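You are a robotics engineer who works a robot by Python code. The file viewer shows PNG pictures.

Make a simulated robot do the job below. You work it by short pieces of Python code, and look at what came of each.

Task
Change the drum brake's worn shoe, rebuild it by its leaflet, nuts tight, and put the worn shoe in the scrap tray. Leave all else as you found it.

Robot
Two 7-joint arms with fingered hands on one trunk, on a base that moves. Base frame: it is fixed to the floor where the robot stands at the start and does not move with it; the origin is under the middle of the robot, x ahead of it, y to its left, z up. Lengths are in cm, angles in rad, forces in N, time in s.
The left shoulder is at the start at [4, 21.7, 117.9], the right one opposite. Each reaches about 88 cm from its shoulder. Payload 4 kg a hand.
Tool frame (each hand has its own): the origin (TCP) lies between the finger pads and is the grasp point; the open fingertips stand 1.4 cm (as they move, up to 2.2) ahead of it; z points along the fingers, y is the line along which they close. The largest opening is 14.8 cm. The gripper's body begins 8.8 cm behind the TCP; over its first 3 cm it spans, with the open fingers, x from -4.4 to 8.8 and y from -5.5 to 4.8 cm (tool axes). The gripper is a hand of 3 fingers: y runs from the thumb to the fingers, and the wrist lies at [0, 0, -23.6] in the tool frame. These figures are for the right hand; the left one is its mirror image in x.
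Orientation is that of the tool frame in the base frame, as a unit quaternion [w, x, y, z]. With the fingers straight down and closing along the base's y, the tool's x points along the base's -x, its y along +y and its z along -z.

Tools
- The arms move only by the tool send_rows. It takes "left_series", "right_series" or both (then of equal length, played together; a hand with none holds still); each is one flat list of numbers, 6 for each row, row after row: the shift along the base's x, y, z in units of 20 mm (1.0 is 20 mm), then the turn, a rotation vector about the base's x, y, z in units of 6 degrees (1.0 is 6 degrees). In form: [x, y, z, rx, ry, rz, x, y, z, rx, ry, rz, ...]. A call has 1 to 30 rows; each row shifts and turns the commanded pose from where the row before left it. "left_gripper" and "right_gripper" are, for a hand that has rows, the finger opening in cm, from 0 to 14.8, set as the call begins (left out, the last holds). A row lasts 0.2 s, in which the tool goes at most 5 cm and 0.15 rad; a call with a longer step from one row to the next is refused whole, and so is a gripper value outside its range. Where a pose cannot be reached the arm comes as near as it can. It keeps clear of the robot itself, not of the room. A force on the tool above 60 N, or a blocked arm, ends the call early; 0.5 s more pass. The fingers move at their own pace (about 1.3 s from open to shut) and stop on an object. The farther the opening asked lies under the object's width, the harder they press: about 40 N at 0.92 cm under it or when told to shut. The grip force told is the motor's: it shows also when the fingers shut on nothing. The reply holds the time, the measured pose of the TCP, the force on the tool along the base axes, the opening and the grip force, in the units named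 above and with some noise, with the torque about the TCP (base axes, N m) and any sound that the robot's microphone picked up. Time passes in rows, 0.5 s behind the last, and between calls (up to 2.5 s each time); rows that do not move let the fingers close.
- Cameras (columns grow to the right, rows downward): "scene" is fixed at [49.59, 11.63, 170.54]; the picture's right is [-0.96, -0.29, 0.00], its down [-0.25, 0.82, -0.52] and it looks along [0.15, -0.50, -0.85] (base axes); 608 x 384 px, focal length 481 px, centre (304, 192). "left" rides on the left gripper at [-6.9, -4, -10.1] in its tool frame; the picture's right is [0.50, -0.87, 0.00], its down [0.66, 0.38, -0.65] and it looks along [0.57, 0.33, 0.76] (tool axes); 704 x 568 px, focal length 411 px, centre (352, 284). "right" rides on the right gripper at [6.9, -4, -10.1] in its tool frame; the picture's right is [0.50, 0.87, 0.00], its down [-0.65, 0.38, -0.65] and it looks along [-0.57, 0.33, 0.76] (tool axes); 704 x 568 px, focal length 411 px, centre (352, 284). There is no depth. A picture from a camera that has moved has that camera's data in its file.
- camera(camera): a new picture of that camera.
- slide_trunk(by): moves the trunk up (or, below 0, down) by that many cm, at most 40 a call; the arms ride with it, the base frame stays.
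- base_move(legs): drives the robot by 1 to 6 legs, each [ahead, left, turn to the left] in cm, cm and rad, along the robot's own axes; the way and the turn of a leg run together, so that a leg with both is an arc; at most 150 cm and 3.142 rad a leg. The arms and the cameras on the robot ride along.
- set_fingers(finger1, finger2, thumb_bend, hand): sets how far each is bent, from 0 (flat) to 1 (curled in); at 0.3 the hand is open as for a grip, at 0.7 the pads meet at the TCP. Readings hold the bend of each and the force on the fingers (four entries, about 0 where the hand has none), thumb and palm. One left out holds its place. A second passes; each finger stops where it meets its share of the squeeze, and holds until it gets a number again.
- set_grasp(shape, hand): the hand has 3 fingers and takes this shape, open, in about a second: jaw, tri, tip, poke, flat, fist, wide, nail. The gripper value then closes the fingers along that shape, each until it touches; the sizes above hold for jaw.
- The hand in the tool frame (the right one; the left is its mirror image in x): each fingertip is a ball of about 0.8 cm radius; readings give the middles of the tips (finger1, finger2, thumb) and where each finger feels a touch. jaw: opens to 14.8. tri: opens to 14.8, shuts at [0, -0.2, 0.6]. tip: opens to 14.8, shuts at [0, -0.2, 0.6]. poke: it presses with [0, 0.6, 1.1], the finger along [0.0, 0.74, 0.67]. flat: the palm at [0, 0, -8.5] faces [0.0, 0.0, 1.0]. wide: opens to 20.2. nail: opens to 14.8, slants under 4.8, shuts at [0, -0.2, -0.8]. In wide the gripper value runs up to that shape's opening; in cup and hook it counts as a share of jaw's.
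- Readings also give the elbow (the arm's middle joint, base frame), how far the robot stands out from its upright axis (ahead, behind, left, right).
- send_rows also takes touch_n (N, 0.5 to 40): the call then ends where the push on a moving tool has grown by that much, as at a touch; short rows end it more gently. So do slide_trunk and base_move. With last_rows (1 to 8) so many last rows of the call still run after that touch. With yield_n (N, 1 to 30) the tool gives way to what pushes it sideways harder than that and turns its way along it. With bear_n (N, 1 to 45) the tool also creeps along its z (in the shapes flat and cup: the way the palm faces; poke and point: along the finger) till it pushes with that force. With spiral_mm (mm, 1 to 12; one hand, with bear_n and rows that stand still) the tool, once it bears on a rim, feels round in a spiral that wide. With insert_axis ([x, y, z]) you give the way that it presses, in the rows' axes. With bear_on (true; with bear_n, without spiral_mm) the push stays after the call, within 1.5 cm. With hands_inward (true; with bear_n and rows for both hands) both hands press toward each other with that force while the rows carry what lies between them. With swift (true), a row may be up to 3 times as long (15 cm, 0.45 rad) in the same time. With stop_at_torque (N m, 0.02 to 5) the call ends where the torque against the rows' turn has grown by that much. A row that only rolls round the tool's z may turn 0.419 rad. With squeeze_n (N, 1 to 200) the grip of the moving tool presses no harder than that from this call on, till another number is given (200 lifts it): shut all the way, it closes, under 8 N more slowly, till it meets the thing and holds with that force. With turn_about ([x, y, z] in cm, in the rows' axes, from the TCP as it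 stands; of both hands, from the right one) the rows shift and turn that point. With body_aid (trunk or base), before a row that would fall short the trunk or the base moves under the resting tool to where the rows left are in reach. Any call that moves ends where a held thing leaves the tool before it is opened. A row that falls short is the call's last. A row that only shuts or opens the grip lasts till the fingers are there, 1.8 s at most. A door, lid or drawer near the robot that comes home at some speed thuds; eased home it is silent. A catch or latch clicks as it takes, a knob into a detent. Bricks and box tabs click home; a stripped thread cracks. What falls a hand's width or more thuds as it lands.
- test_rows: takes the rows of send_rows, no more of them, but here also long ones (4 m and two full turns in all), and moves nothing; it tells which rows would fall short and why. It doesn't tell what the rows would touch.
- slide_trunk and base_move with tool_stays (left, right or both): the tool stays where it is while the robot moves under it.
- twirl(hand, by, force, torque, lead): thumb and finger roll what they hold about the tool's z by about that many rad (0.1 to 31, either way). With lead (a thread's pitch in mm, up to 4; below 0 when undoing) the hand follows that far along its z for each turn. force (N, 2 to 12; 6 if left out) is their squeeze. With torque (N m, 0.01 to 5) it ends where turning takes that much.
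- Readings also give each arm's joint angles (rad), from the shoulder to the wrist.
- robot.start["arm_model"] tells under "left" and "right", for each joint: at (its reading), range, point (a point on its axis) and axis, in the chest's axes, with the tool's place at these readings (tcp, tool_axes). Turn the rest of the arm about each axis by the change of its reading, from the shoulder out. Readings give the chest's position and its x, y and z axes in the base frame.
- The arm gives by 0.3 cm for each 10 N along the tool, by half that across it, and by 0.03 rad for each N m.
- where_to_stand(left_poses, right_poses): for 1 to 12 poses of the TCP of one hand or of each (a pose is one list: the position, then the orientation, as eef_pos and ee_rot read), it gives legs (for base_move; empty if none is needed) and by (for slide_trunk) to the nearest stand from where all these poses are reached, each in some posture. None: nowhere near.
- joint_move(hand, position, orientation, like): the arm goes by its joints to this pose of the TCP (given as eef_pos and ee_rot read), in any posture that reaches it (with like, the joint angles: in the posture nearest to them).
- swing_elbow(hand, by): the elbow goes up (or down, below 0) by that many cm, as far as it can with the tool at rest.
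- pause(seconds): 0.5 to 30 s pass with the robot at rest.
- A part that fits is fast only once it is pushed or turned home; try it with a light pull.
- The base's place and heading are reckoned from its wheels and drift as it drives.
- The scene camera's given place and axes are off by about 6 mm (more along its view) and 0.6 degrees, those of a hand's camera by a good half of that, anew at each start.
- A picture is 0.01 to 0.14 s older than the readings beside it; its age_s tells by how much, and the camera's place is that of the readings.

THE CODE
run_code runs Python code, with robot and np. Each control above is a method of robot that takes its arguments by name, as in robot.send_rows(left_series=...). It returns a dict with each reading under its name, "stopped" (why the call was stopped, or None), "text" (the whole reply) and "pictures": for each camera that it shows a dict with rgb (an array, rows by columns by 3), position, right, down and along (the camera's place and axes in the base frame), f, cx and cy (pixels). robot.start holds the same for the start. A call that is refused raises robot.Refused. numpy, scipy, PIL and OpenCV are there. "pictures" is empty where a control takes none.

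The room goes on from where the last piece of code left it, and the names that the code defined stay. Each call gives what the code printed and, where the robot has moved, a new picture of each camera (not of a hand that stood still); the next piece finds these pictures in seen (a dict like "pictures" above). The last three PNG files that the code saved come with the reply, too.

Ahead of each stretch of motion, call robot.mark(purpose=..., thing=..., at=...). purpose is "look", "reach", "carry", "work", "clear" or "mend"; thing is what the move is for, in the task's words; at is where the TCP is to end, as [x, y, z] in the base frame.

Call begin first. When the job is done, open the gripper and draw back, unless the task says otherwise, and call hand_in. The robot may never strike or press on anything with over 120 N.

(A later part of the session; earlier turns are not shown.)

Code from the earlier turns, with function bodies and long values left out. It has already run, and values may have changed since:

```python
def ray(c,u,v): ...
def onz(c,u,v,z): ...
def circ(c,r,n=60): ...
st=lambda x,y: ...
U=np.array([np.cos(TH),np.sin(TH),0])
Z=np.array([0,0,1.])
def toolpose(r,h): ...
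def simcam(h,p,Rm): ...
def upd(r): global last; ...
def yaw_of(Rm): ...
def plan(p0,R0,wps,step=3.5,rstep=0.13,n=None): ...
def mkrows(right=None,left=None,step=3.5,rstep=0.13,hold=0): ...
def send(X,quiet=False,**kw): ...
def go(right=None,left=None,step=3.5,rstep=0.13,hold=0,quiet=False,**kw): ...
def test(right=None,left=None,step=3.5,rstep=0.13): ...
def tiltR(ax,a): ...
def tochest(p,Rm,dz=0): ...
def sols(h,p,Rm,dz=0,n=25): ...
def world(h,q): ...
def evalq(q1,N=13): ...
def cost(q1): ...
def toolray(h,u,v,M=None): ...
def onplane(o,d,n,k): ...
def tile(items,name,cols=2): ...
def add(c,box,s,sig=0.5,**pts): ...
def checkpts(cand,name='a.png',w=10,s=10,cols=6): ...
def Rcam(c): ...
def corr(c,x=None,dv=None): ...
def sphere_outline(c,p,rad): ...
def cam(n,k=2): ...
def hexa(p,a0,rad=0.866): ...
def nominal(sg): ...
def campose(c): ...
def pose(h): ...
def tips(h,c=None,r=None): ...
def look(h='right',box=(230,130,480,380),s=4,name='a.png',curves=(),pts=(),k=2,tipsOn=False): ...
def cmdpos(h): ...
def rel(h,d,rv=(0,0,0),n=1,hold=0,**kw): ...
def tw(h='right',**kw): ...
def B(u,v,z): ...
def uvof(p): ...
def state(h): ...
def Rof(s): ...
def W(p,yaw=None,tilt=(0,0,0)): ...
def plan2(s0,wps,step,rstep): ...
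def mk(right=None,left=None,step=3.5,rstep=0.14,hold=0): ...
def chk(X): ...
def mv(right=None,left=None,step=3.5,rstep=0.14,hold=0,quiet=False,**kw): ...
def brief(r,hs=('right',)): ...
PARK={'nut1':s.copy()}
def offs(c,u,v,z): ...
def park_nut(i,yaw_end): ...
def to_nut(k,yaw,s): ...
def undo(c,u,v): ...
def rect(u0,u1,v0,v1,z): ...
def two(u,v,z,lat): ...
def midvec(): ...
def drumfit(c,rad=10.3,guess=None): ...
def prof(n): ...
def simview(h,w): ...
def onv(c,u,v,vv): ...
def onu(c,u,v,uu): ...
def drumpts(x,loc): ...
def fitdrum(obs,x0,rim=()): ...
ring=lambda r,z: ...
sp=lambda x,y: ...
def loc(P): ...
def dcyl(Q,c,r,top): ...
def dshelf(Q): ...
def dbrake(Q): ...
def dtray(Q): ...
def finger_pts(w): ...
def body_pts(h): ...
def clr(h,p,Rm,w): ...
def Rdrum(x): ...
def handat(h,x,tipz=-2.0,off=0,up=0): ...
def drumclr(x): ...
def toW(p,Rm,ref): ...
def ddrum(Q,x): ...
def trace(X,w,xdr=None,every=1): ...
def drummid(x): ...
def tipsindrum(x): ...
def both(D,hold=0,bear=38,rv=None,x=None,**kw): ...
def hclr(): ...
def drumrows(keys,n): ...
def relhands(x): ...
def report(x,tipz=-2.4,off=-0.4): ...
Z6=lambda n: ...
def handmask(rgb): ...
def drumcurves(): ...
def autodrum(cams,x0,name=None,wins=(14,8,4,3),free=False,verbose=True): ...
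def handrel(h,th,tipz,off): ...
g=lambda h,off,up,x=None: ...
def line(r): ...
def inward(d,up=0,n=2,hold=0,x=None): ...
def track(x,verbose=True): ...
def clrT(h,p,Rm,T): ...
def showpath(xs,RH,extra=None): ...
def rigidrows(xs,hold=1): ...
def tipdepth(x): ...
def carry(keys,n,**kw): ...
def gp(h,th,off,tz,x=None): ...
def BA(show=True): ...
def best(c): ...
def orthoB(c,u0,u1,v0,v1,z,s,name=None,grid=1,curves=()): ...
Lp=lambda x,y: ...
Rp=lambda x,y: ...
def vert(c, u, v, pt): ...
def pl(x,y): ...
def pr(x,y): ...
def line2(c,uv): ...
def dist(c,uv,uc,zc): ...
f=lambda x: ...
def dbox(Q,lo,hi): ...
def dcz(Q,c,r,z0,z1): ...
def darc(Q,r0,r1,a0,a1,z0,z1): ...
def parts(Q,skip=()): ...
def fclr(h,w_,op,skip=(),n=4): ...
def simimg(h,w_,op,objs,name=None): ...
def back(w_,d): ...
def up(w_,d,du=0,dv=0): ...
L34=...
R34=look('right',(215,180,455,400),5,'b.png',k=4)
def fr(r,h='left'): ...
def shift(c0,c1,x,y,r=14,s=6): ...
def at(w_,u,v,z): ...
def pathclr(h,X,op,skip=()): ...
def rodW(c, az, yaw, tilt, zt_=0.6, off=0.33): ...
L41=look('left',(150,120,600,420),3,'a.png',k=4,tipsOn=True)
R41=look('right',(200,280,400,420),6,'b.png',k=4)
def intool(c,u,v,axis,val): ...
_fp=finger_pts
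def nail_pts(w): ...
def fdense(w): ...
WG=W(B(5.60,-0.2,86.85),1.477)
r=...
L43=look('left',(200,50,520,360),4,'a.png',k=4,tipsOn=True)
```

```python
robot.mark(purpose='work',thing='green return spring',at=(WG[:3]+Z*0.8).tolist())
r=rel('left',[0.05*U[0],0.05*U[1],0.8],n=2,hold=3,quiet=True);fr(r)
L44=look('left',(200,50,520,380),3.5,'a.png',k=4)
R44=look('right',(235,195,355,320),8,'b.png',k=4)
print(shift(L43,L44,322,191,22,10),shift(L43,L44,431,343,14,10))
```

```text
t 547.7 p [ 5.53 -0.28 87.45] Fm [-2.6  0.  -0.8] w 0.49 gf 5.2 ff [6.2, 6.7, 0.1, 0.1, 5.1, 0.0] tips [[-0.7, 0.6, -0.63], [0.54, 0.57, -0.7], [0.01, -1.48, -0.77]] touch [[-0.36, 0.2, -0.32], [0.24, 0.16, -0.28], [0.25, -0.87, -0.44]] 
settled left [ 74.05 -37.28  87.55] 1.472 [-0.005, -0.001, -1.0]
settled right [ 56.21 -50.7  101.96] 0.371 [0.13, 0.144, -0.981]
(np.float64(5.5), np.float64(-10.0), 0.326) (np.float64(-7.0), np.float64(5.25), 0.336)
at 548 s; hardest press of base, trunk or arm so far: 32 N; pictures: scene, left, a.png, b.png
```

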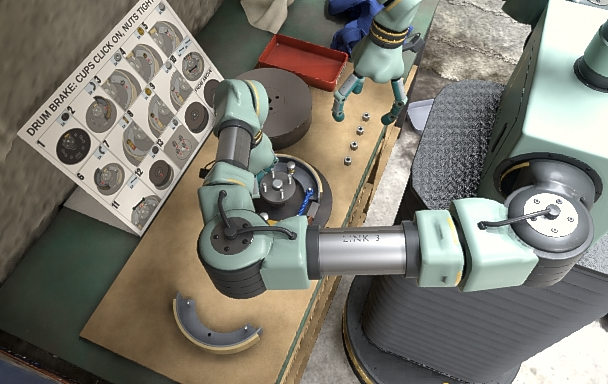

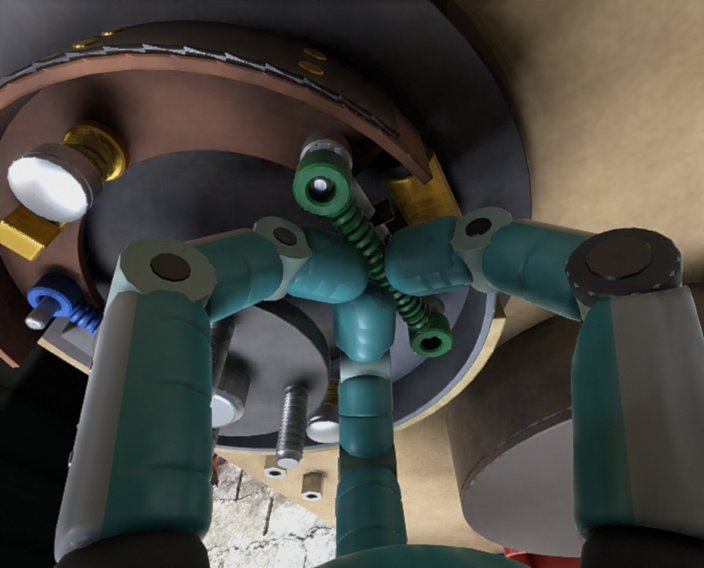

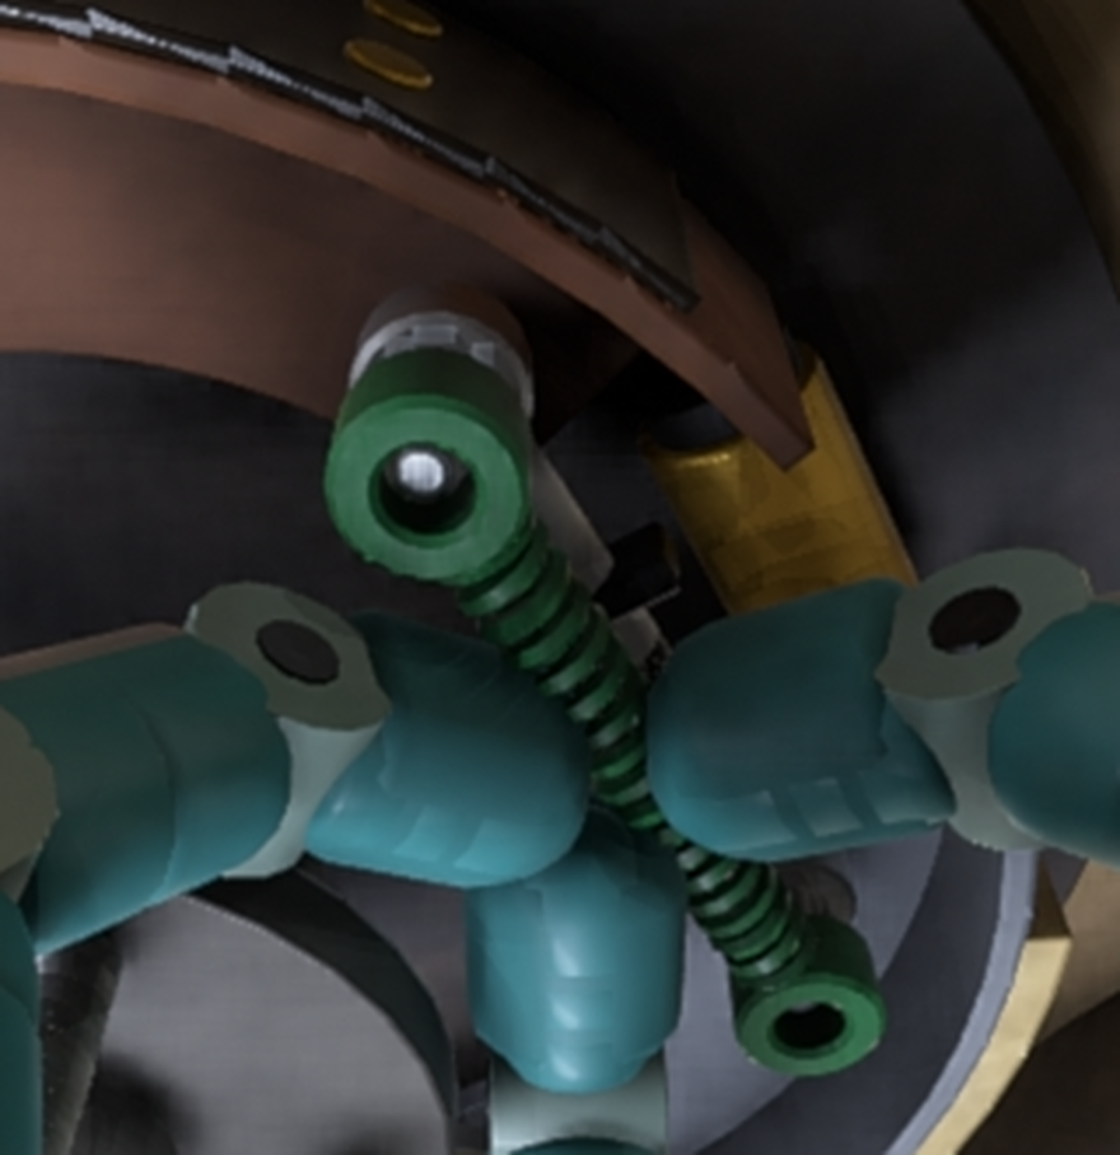

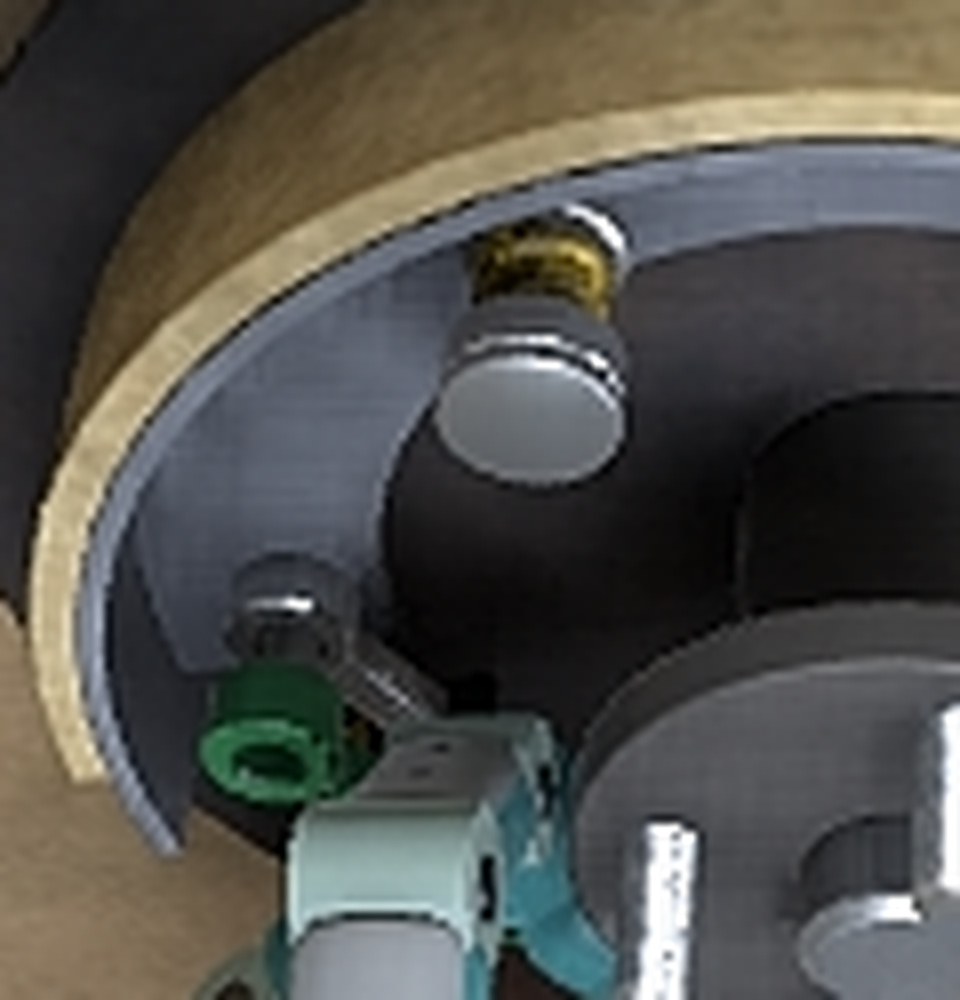

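```python
s0=state('left')
WGp=at(WG,12.6,16.2,83.45)
robot.mark(purpose='carry',thing='green return spring',at=WGp[:3].tolist())
wp=[up(s0,0.7,-0.1),up(s0,2.4,0.2,0.0),at(WG,8.6,3.5,91.2),at(WG,12.0,13.5,89.3),up(WGp,1.0)]
X=mk(left=wp,step=1.8,hold=1);pathclr('left',X,-0.9);print(chk(X)[:22])
r=send(X,True);fr(r)
L45=look('left',(200,50,520,380),3,'a.png',k=2)
if not r['stopped']:
    r=rel('left',[0,0,-1.3],n=6,touch_n=2,quiet=True);fr(r)
    L46=look('left',(200,50,520,380),3,'b.png',k=2)
```

```text
18 rows [('flange', (0.04, 1)), ('studs', (0.77, 1)), ('pins', (0.83, 0)), ('rimL', (1.14, 0))]
every row is in reach

t 551.6 p [12.8  16.3  84.19] Fm [-0.3 -0.7  0.1] w 0.49 gf 5.1 ff [0.1, 7.2, 0.0, 0.0, 6.4, 0.0] tips [[-0.7, 0.6, -0.63], [0.65, 0.51, -0.69], [0.01, -1.48, -0.77]] touch [None, [0.25, 0.21, -0.24], [0.11, -0.81, -0.45]] 
settled left [ 82.76 -21.52  84.39] 1.473 [0.003, -0.0, -1.0]
t 553.5 p [12.73 16.18 83.39] Fm [-0.5  0.7 -1.2] w 0.51 gf 5.4 ff [5.9, 8.2, 0.0, 0.0, 7.0, 0.0] tips [[-0.68, 0.59, -0.82], [0.65, 0.51, -0.69], [0.01, -1.48, -0.77]] touch [[-0.28, 0.3, -0.24], [0.32, 0.18, -0.18], [0.09, -0.85, -0.43]] stopped in row 6 (left hand): the force on the tool changed by as much as was asked; the commanded pose now lies on the row's line, as far along as the tool got
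settled left [ 82.77 -21.46  83.39] 1.473 [0.004, -0.002, -1.0]
at 553 s; hardest press of base, trunk or arm so far: 32 N; pictures: scene, left, a.png, b.png
```

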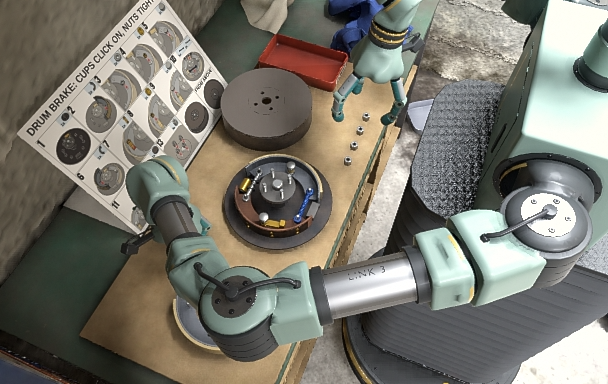

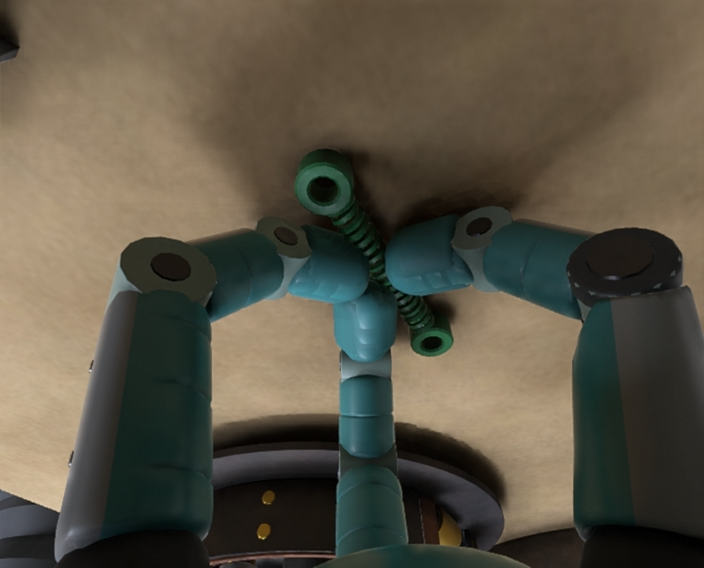

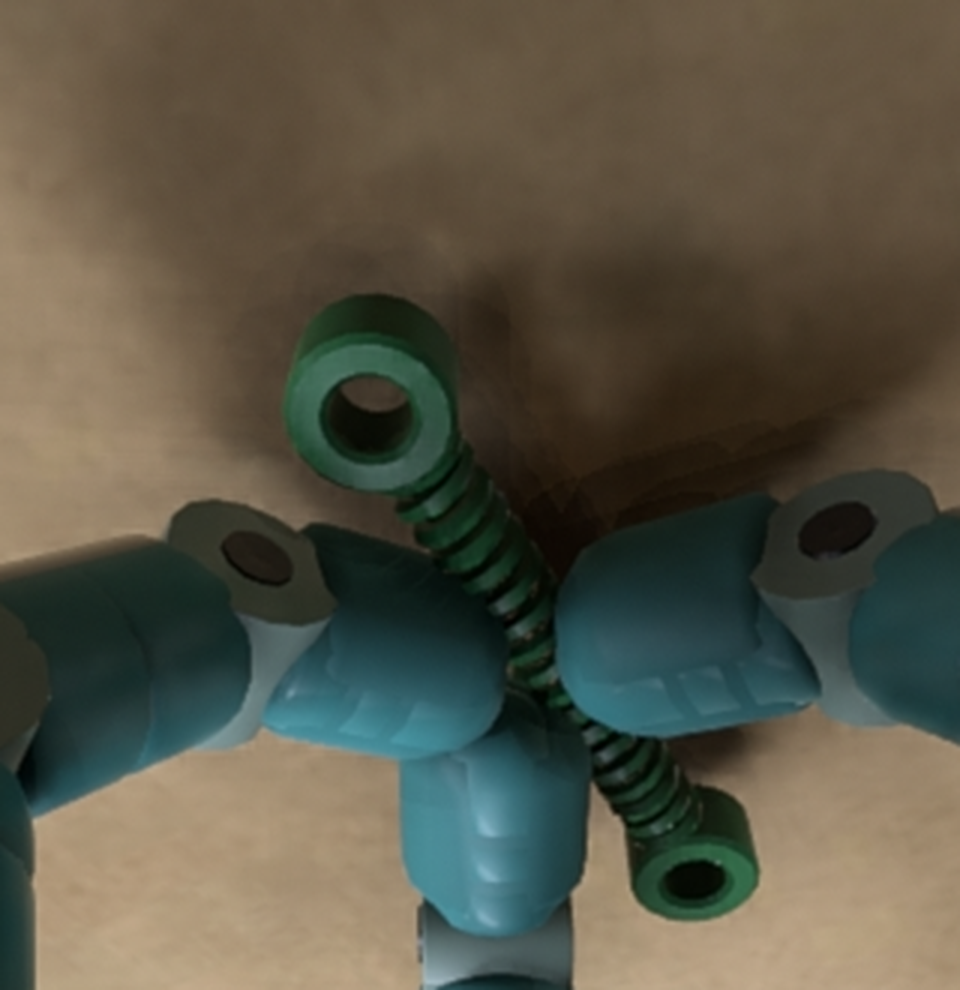

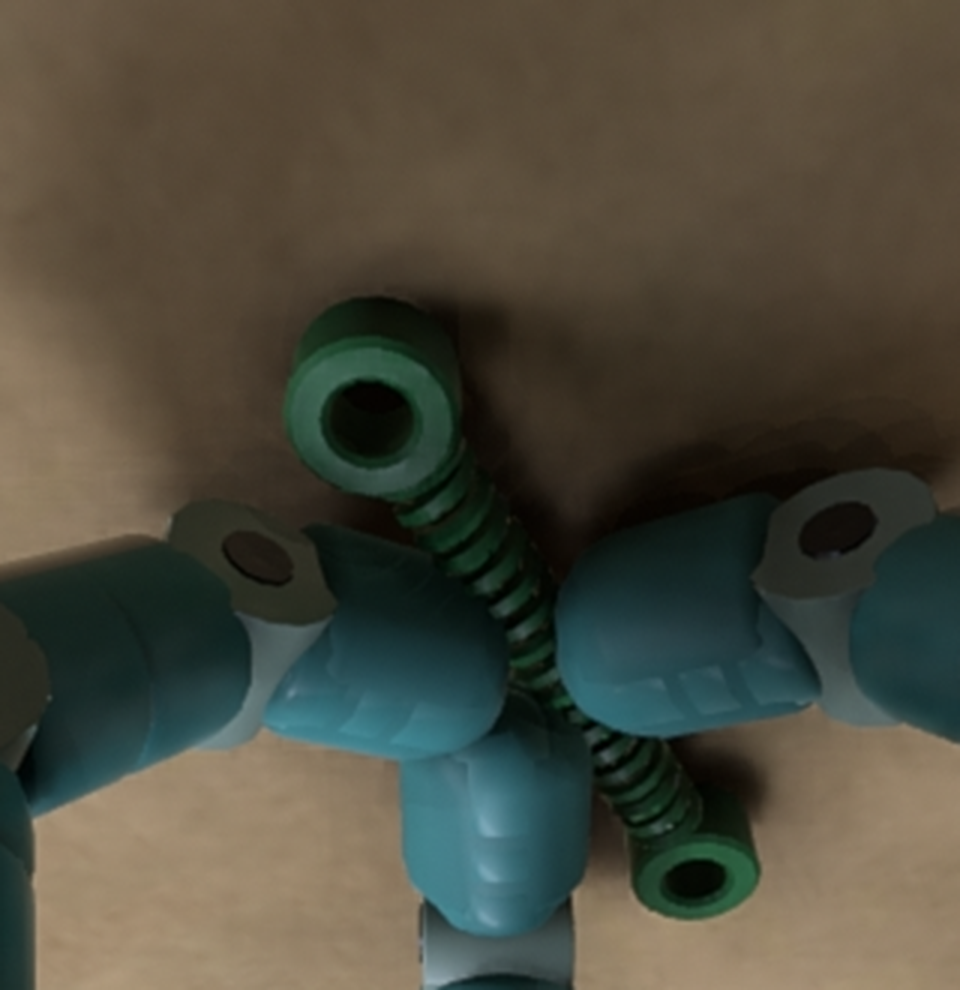

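```python
PARK['green']=state('left');PARK['green_img']=L46
s0=state('left')
WS=W(B(5.62,-0.2,86.15),1.477)
robot.mark(purpose='clear',thing='green return spring',at=up(s0,2)[:3].tolist())
r=rel('left',[0,0,0.05],hold=1,left_gripper=2.9,quiet=True);fr(r)
robot.mark(purpose='reach',thing='adjuster strut',at=WS[:3].tolist())
wp=[up(s0,2.0),at(WS,12.0,12,89.3),at(WS,8.4,3.0,91.0),at(WS,6.1,-0.2,90.2),up(WS,2.0)]
X=mk(left=wp,step=2.2,hold=1);pathclr('left',X,-2.9);print(chk(X)[:22])
r=send(X,True);fr(r)
L47=look('left',(200,50,520,380),4,'a.png',k=4)
R47=look('right',(235,195,355,320),8,'b.png',k=4)
```

```text
t 554.6 p [12.71 16.2  83.43] Fm [-0.7  0.  -0.4] w 2.9 gf 0.0 ff [0.0, 0.0, 0.0, 0.0, 0.0, 0.0] tips [[-2.03, 1.14, -0.71], [1.97, 1.13, -0.81], [0.05, -2.28, -0.76]] touch None 
15 rows [('flange', (0.15, 13)), ('studs', (0.83, 14)), ('pins', (0.99, 13)), ('rimL', (1.23, 14))]
every row is in reach

t 557.9 p [ 5.58 -0.26 88.09] Fm [ 0.7 -0.6 -0.6] w 2.9 gf 0.0 ff [0.1, 0.2, 0.0, 0.0, 0.0, 0.0] tips [[-2.03, 1.14, -0.71], [1.97, 1.13, -0.81], [0.05, -2.28, -0.76]] touch None 
settled left [ 74.22 -37.23  88.14] 1.481 [0.005, -0.001, -1.0]
settled right [ 56.13 -50.71 101.92] 0.372 [0.129, 0.145, -0.981]
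at 558 s; hardest press of base, trunk or arm so far: 32 N; pictures: scene, left, a.png, b.png
```

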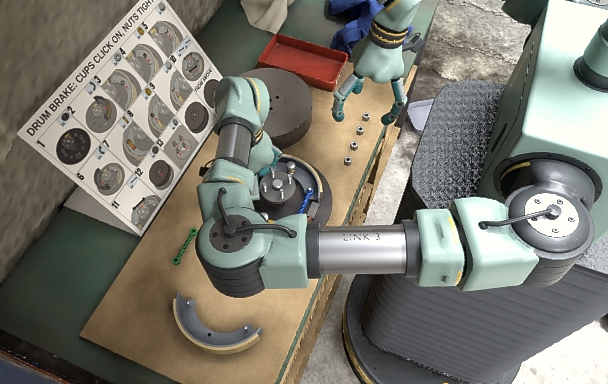

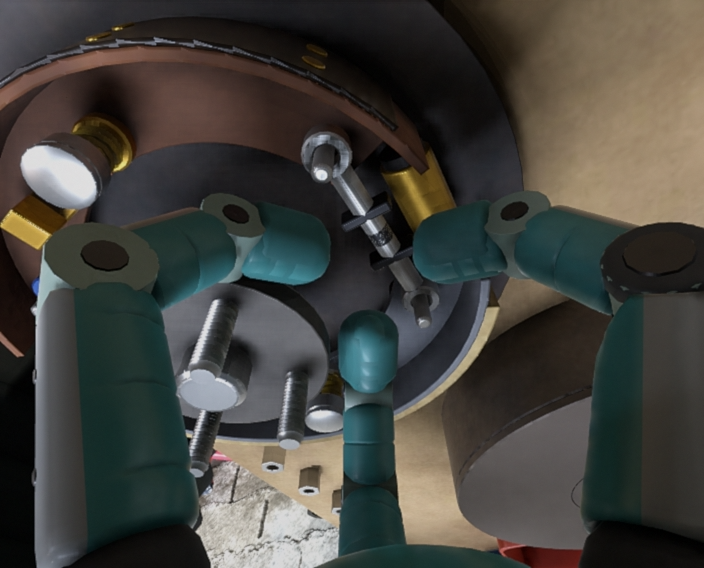

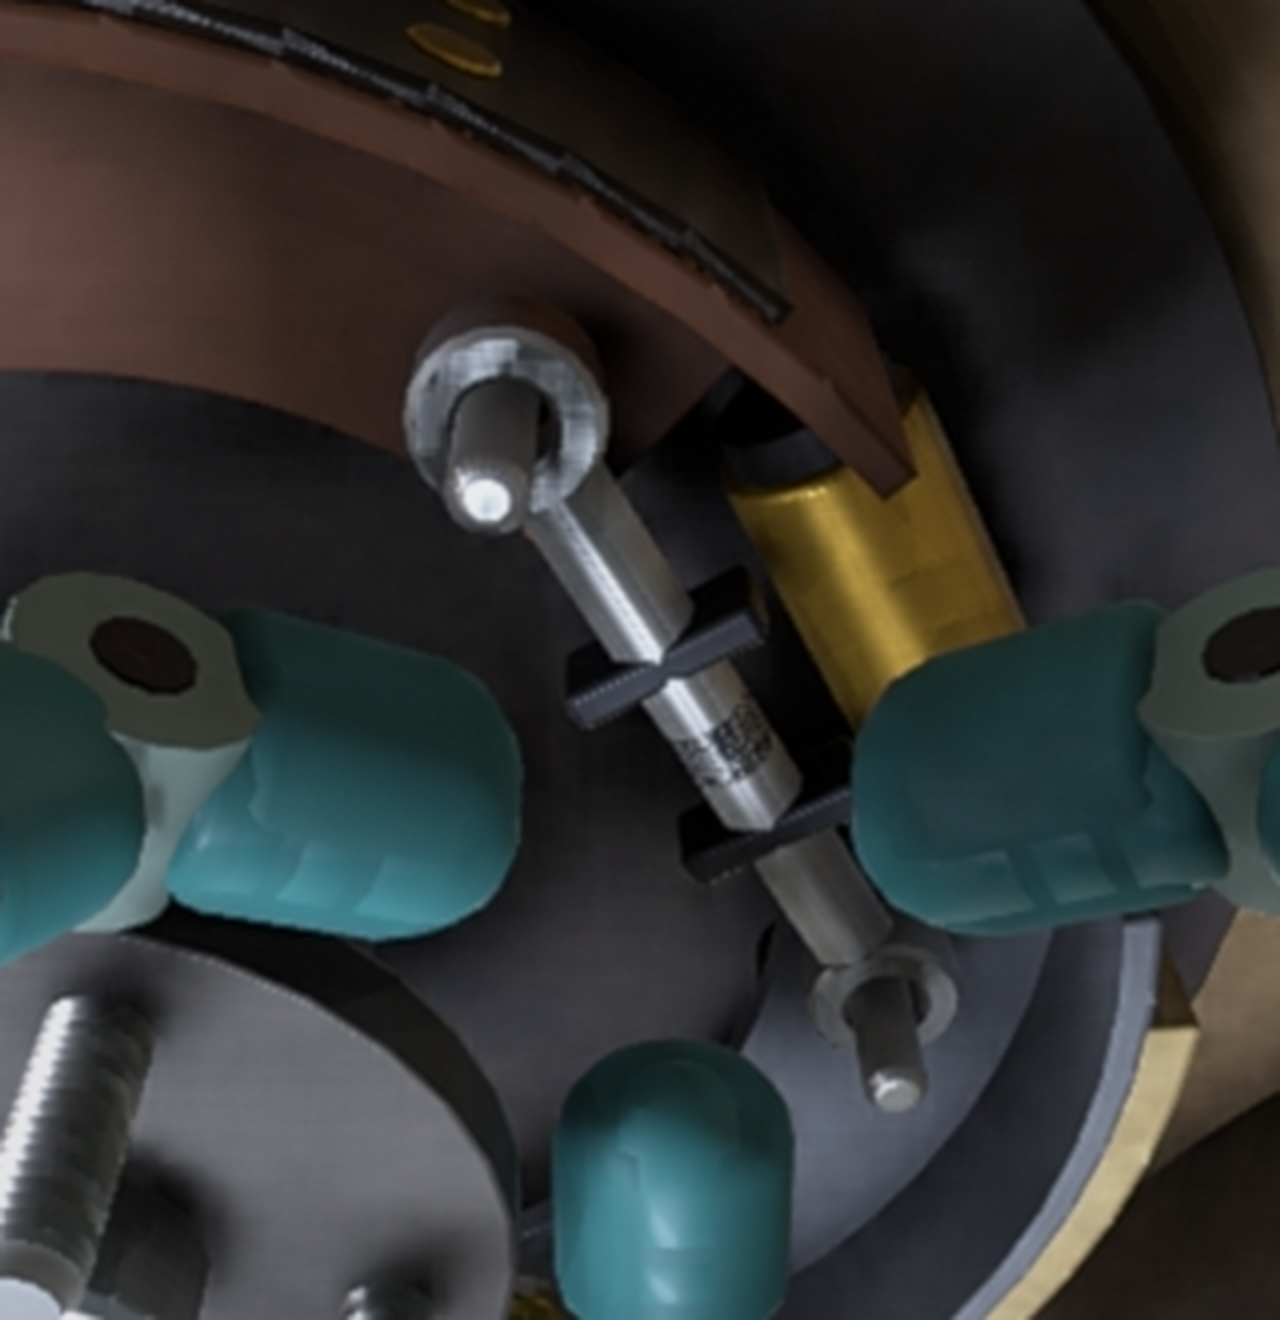

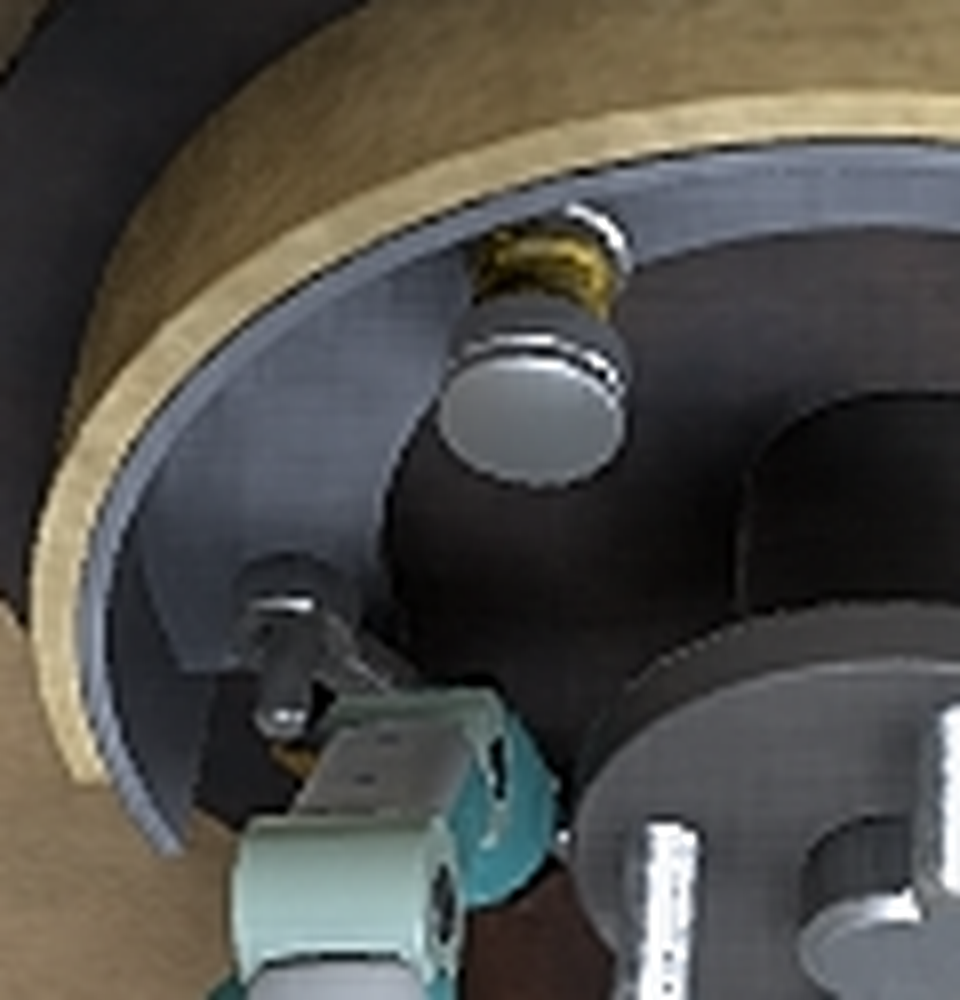

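```python
def biased(c,dx=3.0,dy=0.0):
    d=corr(c);d['cx']=d['cx']+dx;d['cy']=d['cy']+dy;return d
p,Rm=campose(L47)
orthoB(biased(L47),3,9,-5.5,5,86.8,120,'a.png',curves=[circ(t,0.8) for t in tips('left',L47)])
print(uvof(p))
```

```text
[ 5.63 -0.28 88.14]
at 558 s; hardest press of base, trunk or arm so far: 32 N; pictures: a.png
```

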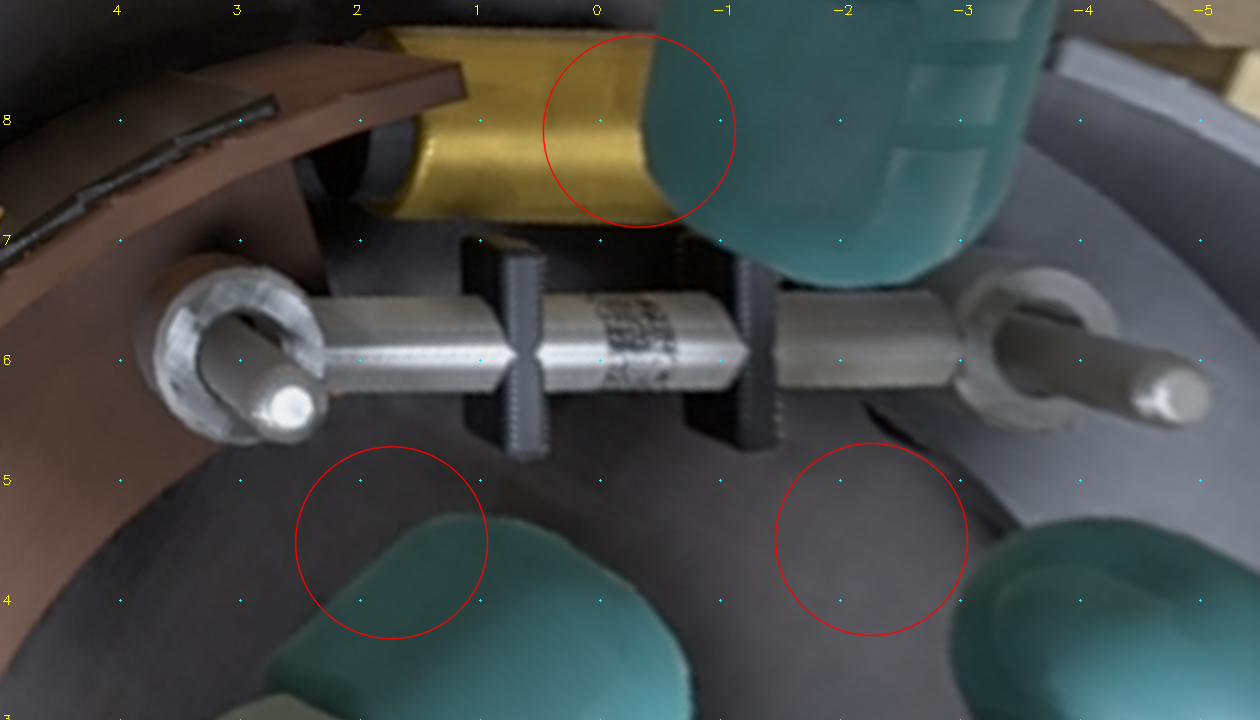

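```python
WS=W(B(5.72,-0.33,86.15),1.477)
r=mv(left=[up(WS,1.2),WS],step=0.6,hold=1,touch_n=3,left_gripper=3.3,quiet=True);fr(r)
if not r['stopped'] or uvof(r['left_eef_pos'])[2]<86.4:
    r=rel('left',[0,0,0],hold=2,left_gripper=0,squeeze_n=5,quiet=True);fr(r)
L48=look('left',(200,50,520,380),4,'a.png',k=4)
```

```text
t 559.6 p [ 5.63 -0.32 86.24] Fm [-0.6 -0.7 -0.1] w 3.23 gf 0.1 ff [0.0, 0.0, 0.1, 0.1, 0.0, 0.0] tips [[-2.19, 1.12, -0.79], [2.14, 1.19, -0.84], [0.01, -2.52, -0.81]] touch None 
t 561.8 p [ 5.82 -0.38 86.2 ] Fm [-0.4  0.1  1.1] w 1.52 gf 5.0 ff [4.8, 5.4, 0.0, 0.0, 3.3, 0.0] tips [[-1.68, 0.85, -0.9], [1.67, 1.01, -0.85], [0.03, -1.08, -0.77]] touch [[-1.22, 0.77, -0.3], [1.13, 0.7, -0.22], [0.18, -0.46, -0.1]] 
settled left [ 74.41 -37.43  86.16] 1.481 [-0.005, -0.004, -1.0]
at 562 s; hardest press of base, trunk or arm so far: 32 N; pictures: scene, left, a.png
```

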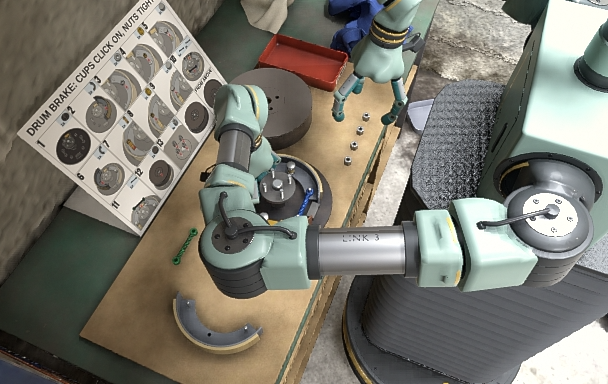

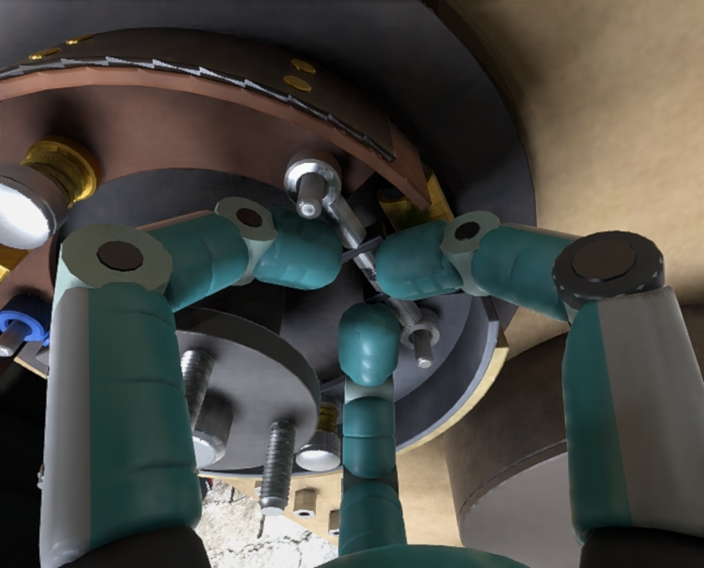

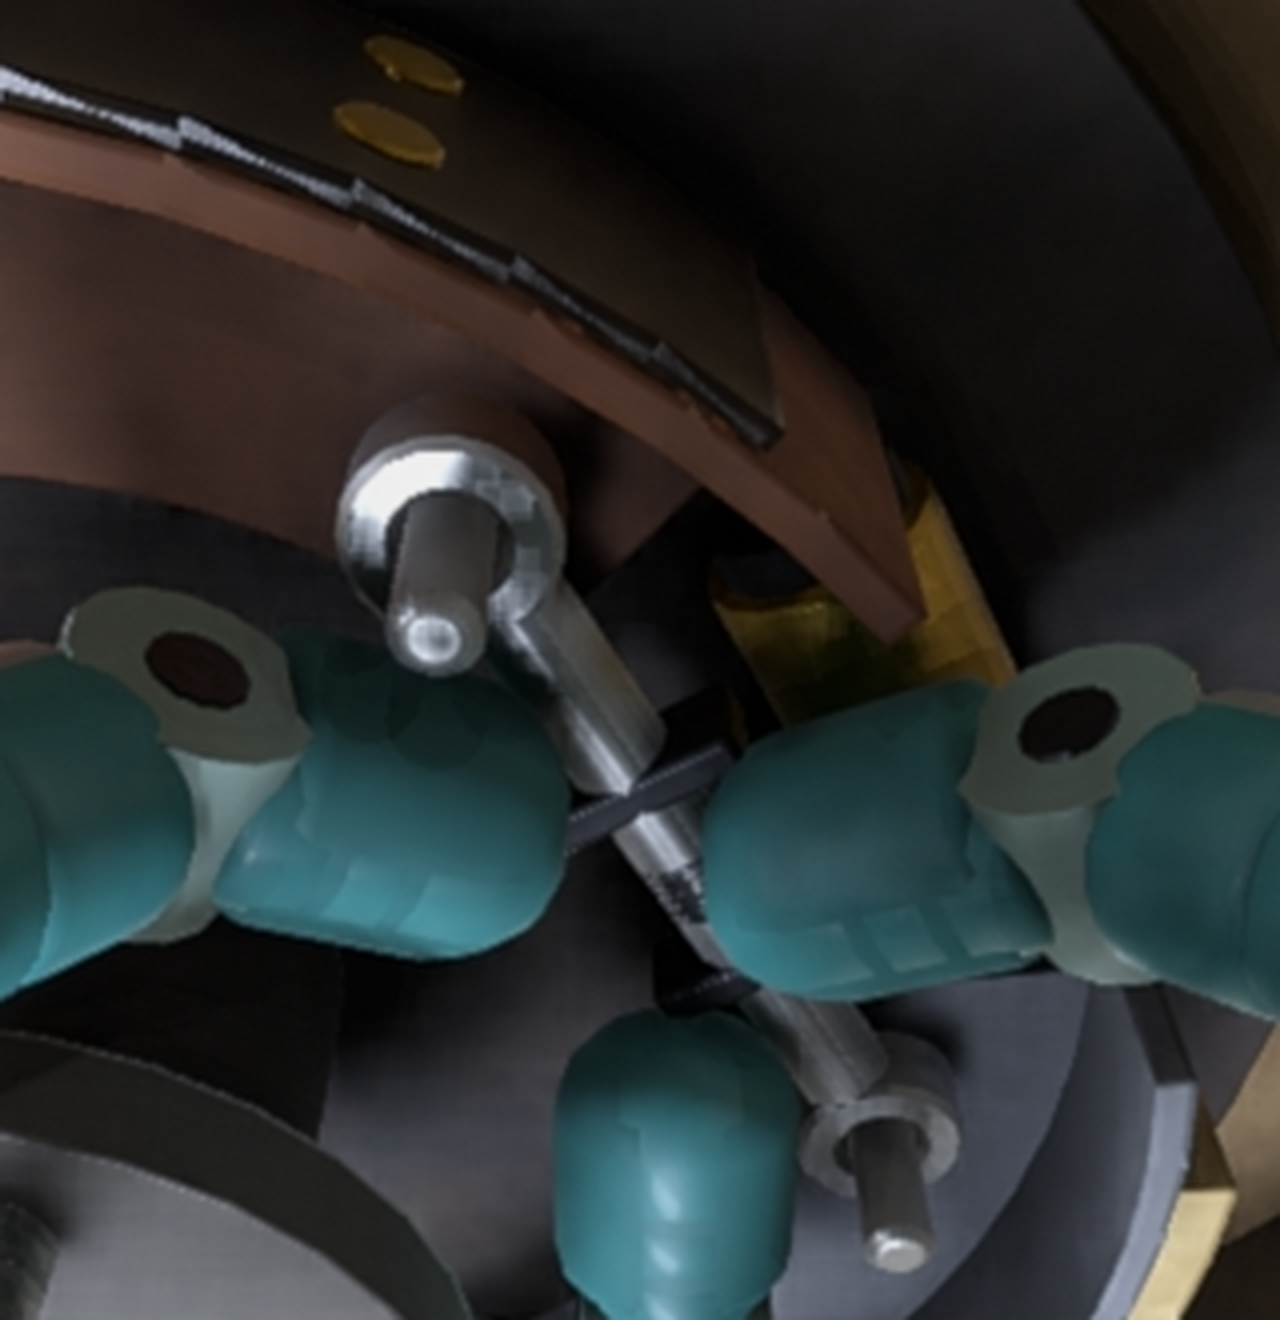

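```python
robot.mark(purpose='work',thing='adjuster strut',at=(WS[:3]+Z*1.3).tolist())
r=rel('left',[0,0,1.3],n=3,hold=2,quiet=True);fr(r)
L49=look('left',(200,50,520,380),3,'a.png',k=4)
R49=look('right',(235,195,355,320),8,'b.png',k=4)
```

```text
t 562.9 p [ 5.55 -0.41 86.73] Fm [ 0.2 -0.8 -0.4] w 0.94 gf 5.1 ff [0.0, 0.0, 0.0, 0.0, 0.0, 0.0] tips [[-1.08, 0.72, -1.09], [1.1, 0.59, -1.13], [-0.04, -0.69, -0.96]] touch None stopped in row 4 (left hand): the held thing left the tool; the commanded pose is now the measured one
settled left [ 74.16 -37.38  86.72] 1.48 [-0.006, -0.005, -1.0]
settled right [ 56.12 -50.71 101.92] 0.372 [0.129, 0.145, -0.981]
at 563 s; hardest press of base, trunk or arm so far: 32 N; pictures: scene, left, a.png, b.png
```

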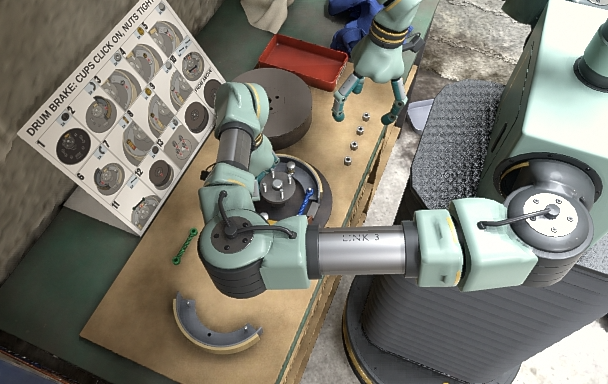

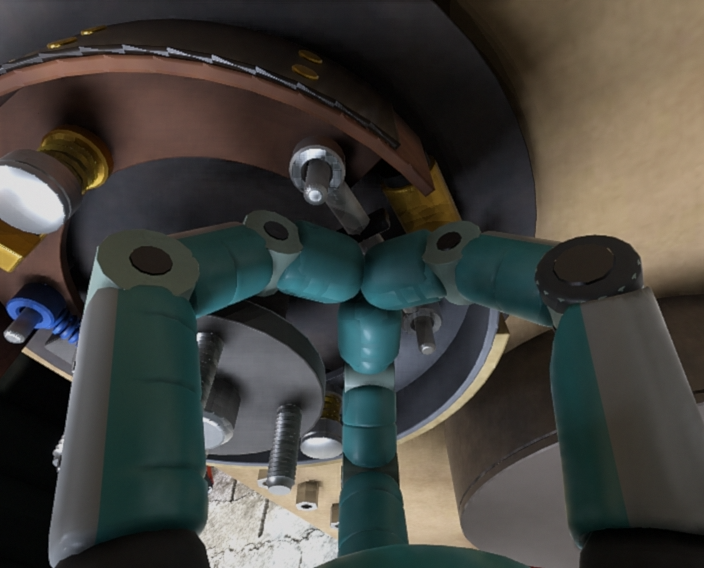

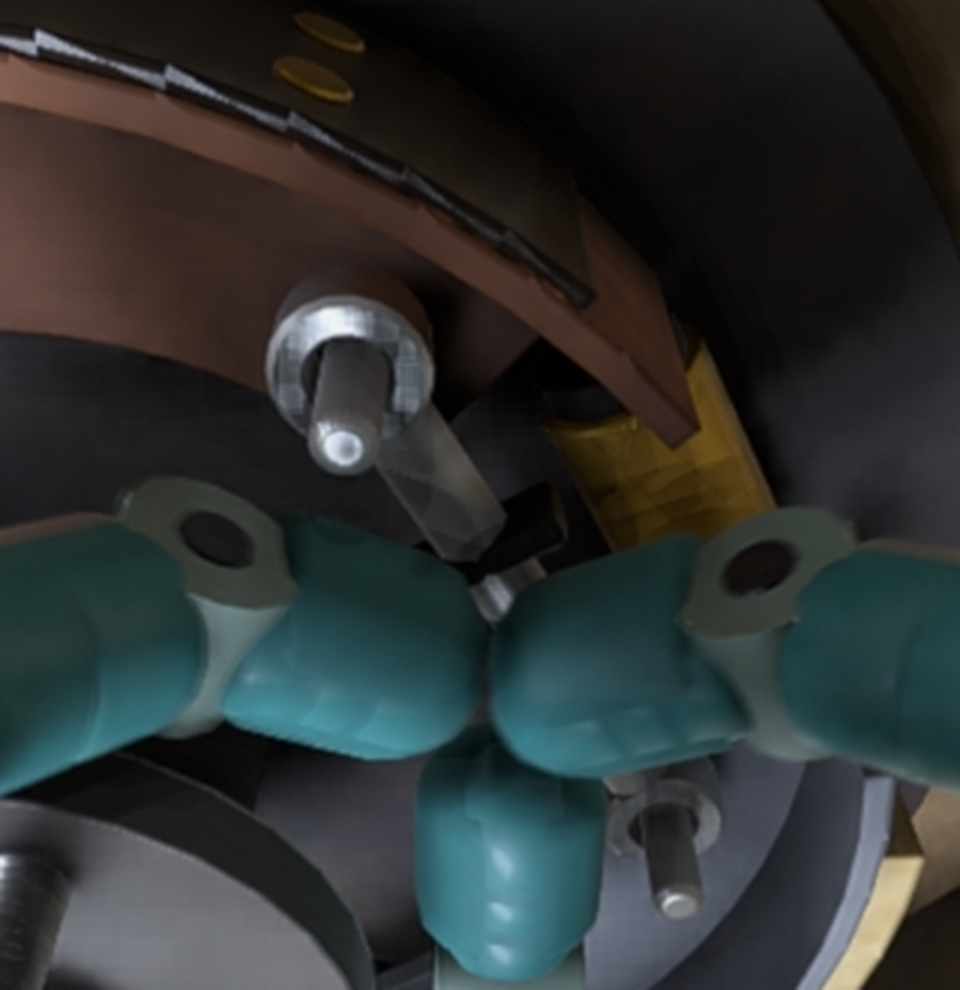

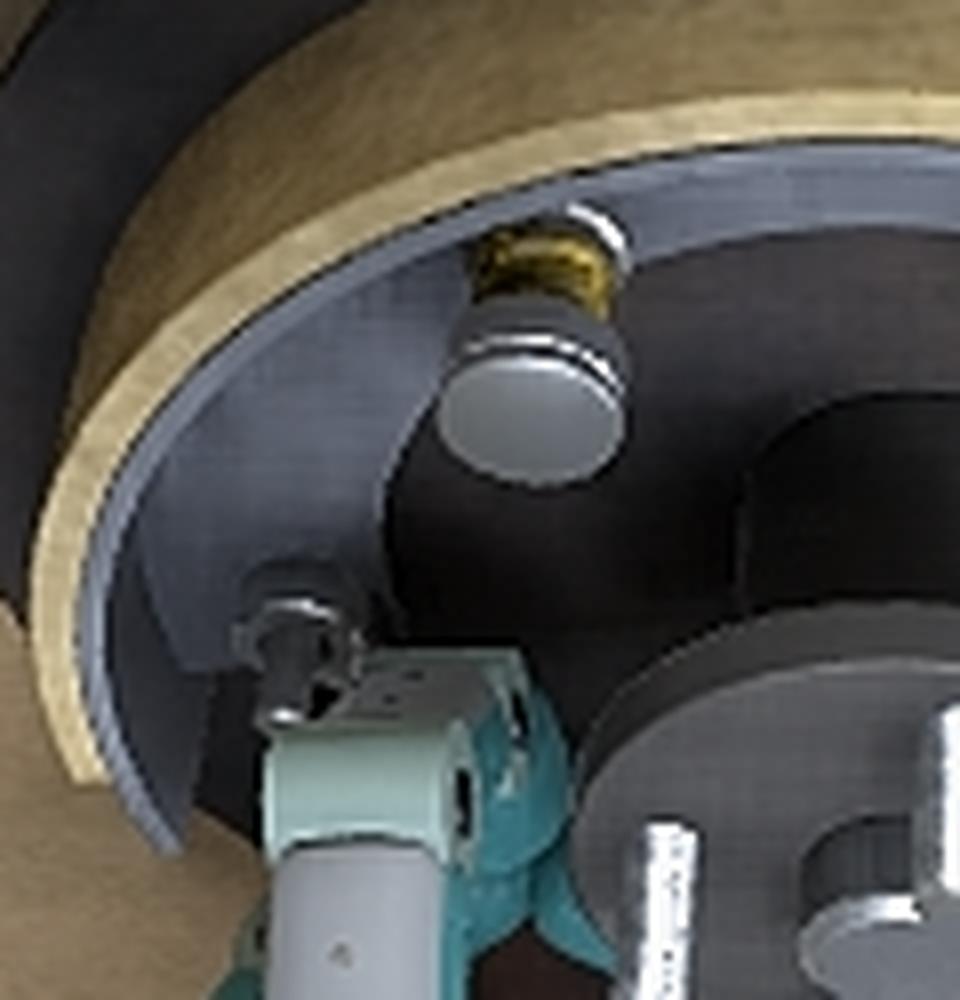

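```python
WS=W(B(5.68,-0.33,85.6),1.477)
robot.mark(purpose='mend',thing='adjuster strut',at=WS[:3].tolist())
r=mv(left=[up(WS,1.15)],hold=1,left_gripper=3.3,quiet=True);fr(r)
r=mv(left=[WS],step=0.25,hold=1,touch_n=2.5,quiet=True);fr(r);print(uvof(state('left')[:3]))
L50=look('left',(200,50,520,380),4,'a.png',k=4)
```

```text
t 564.3 p [ 5.69 -0.39 86.8 ] Fm [-0.4 -0.3  0.5] w 3.11 gf 0.2 ff [0.0, 0.0, 0.0, 0.0, 0.1, 0.1] tips [[-2.13, 1.23, -0.78], [2.07, 1.21, -0.83], [-0.01, -2.46, -0.82]] touch None 
t 566.2 p [ 5.69 -0.26 86.  ] Fm [0.7 0.3 1.5] w 3.33 gf 0.0 ff [0.1, 0.1, 0.0, 0.0, 1.3, 0.0] tips [[-2.13, 1.23, -0.78], [2.07, 1.21, -0.83], [-0.01, -2.46, -0.82]] touch [None, None, [-0.49, -2.04, -0.09]] stopped in row 7 (left hand): the force on the tool changed by as much as was asked; the commanded pose now lies on the row's line, as far along as the tool got
[ 5.71 -0.3  85.99]
settled left [ 74.33 -37.22  86.11] 1.471 [0.001, -0.002, -1.0]
at 566 s; hardest press of base, trunk or arm so far: 32 N; pictures: scene, left, a.png
```

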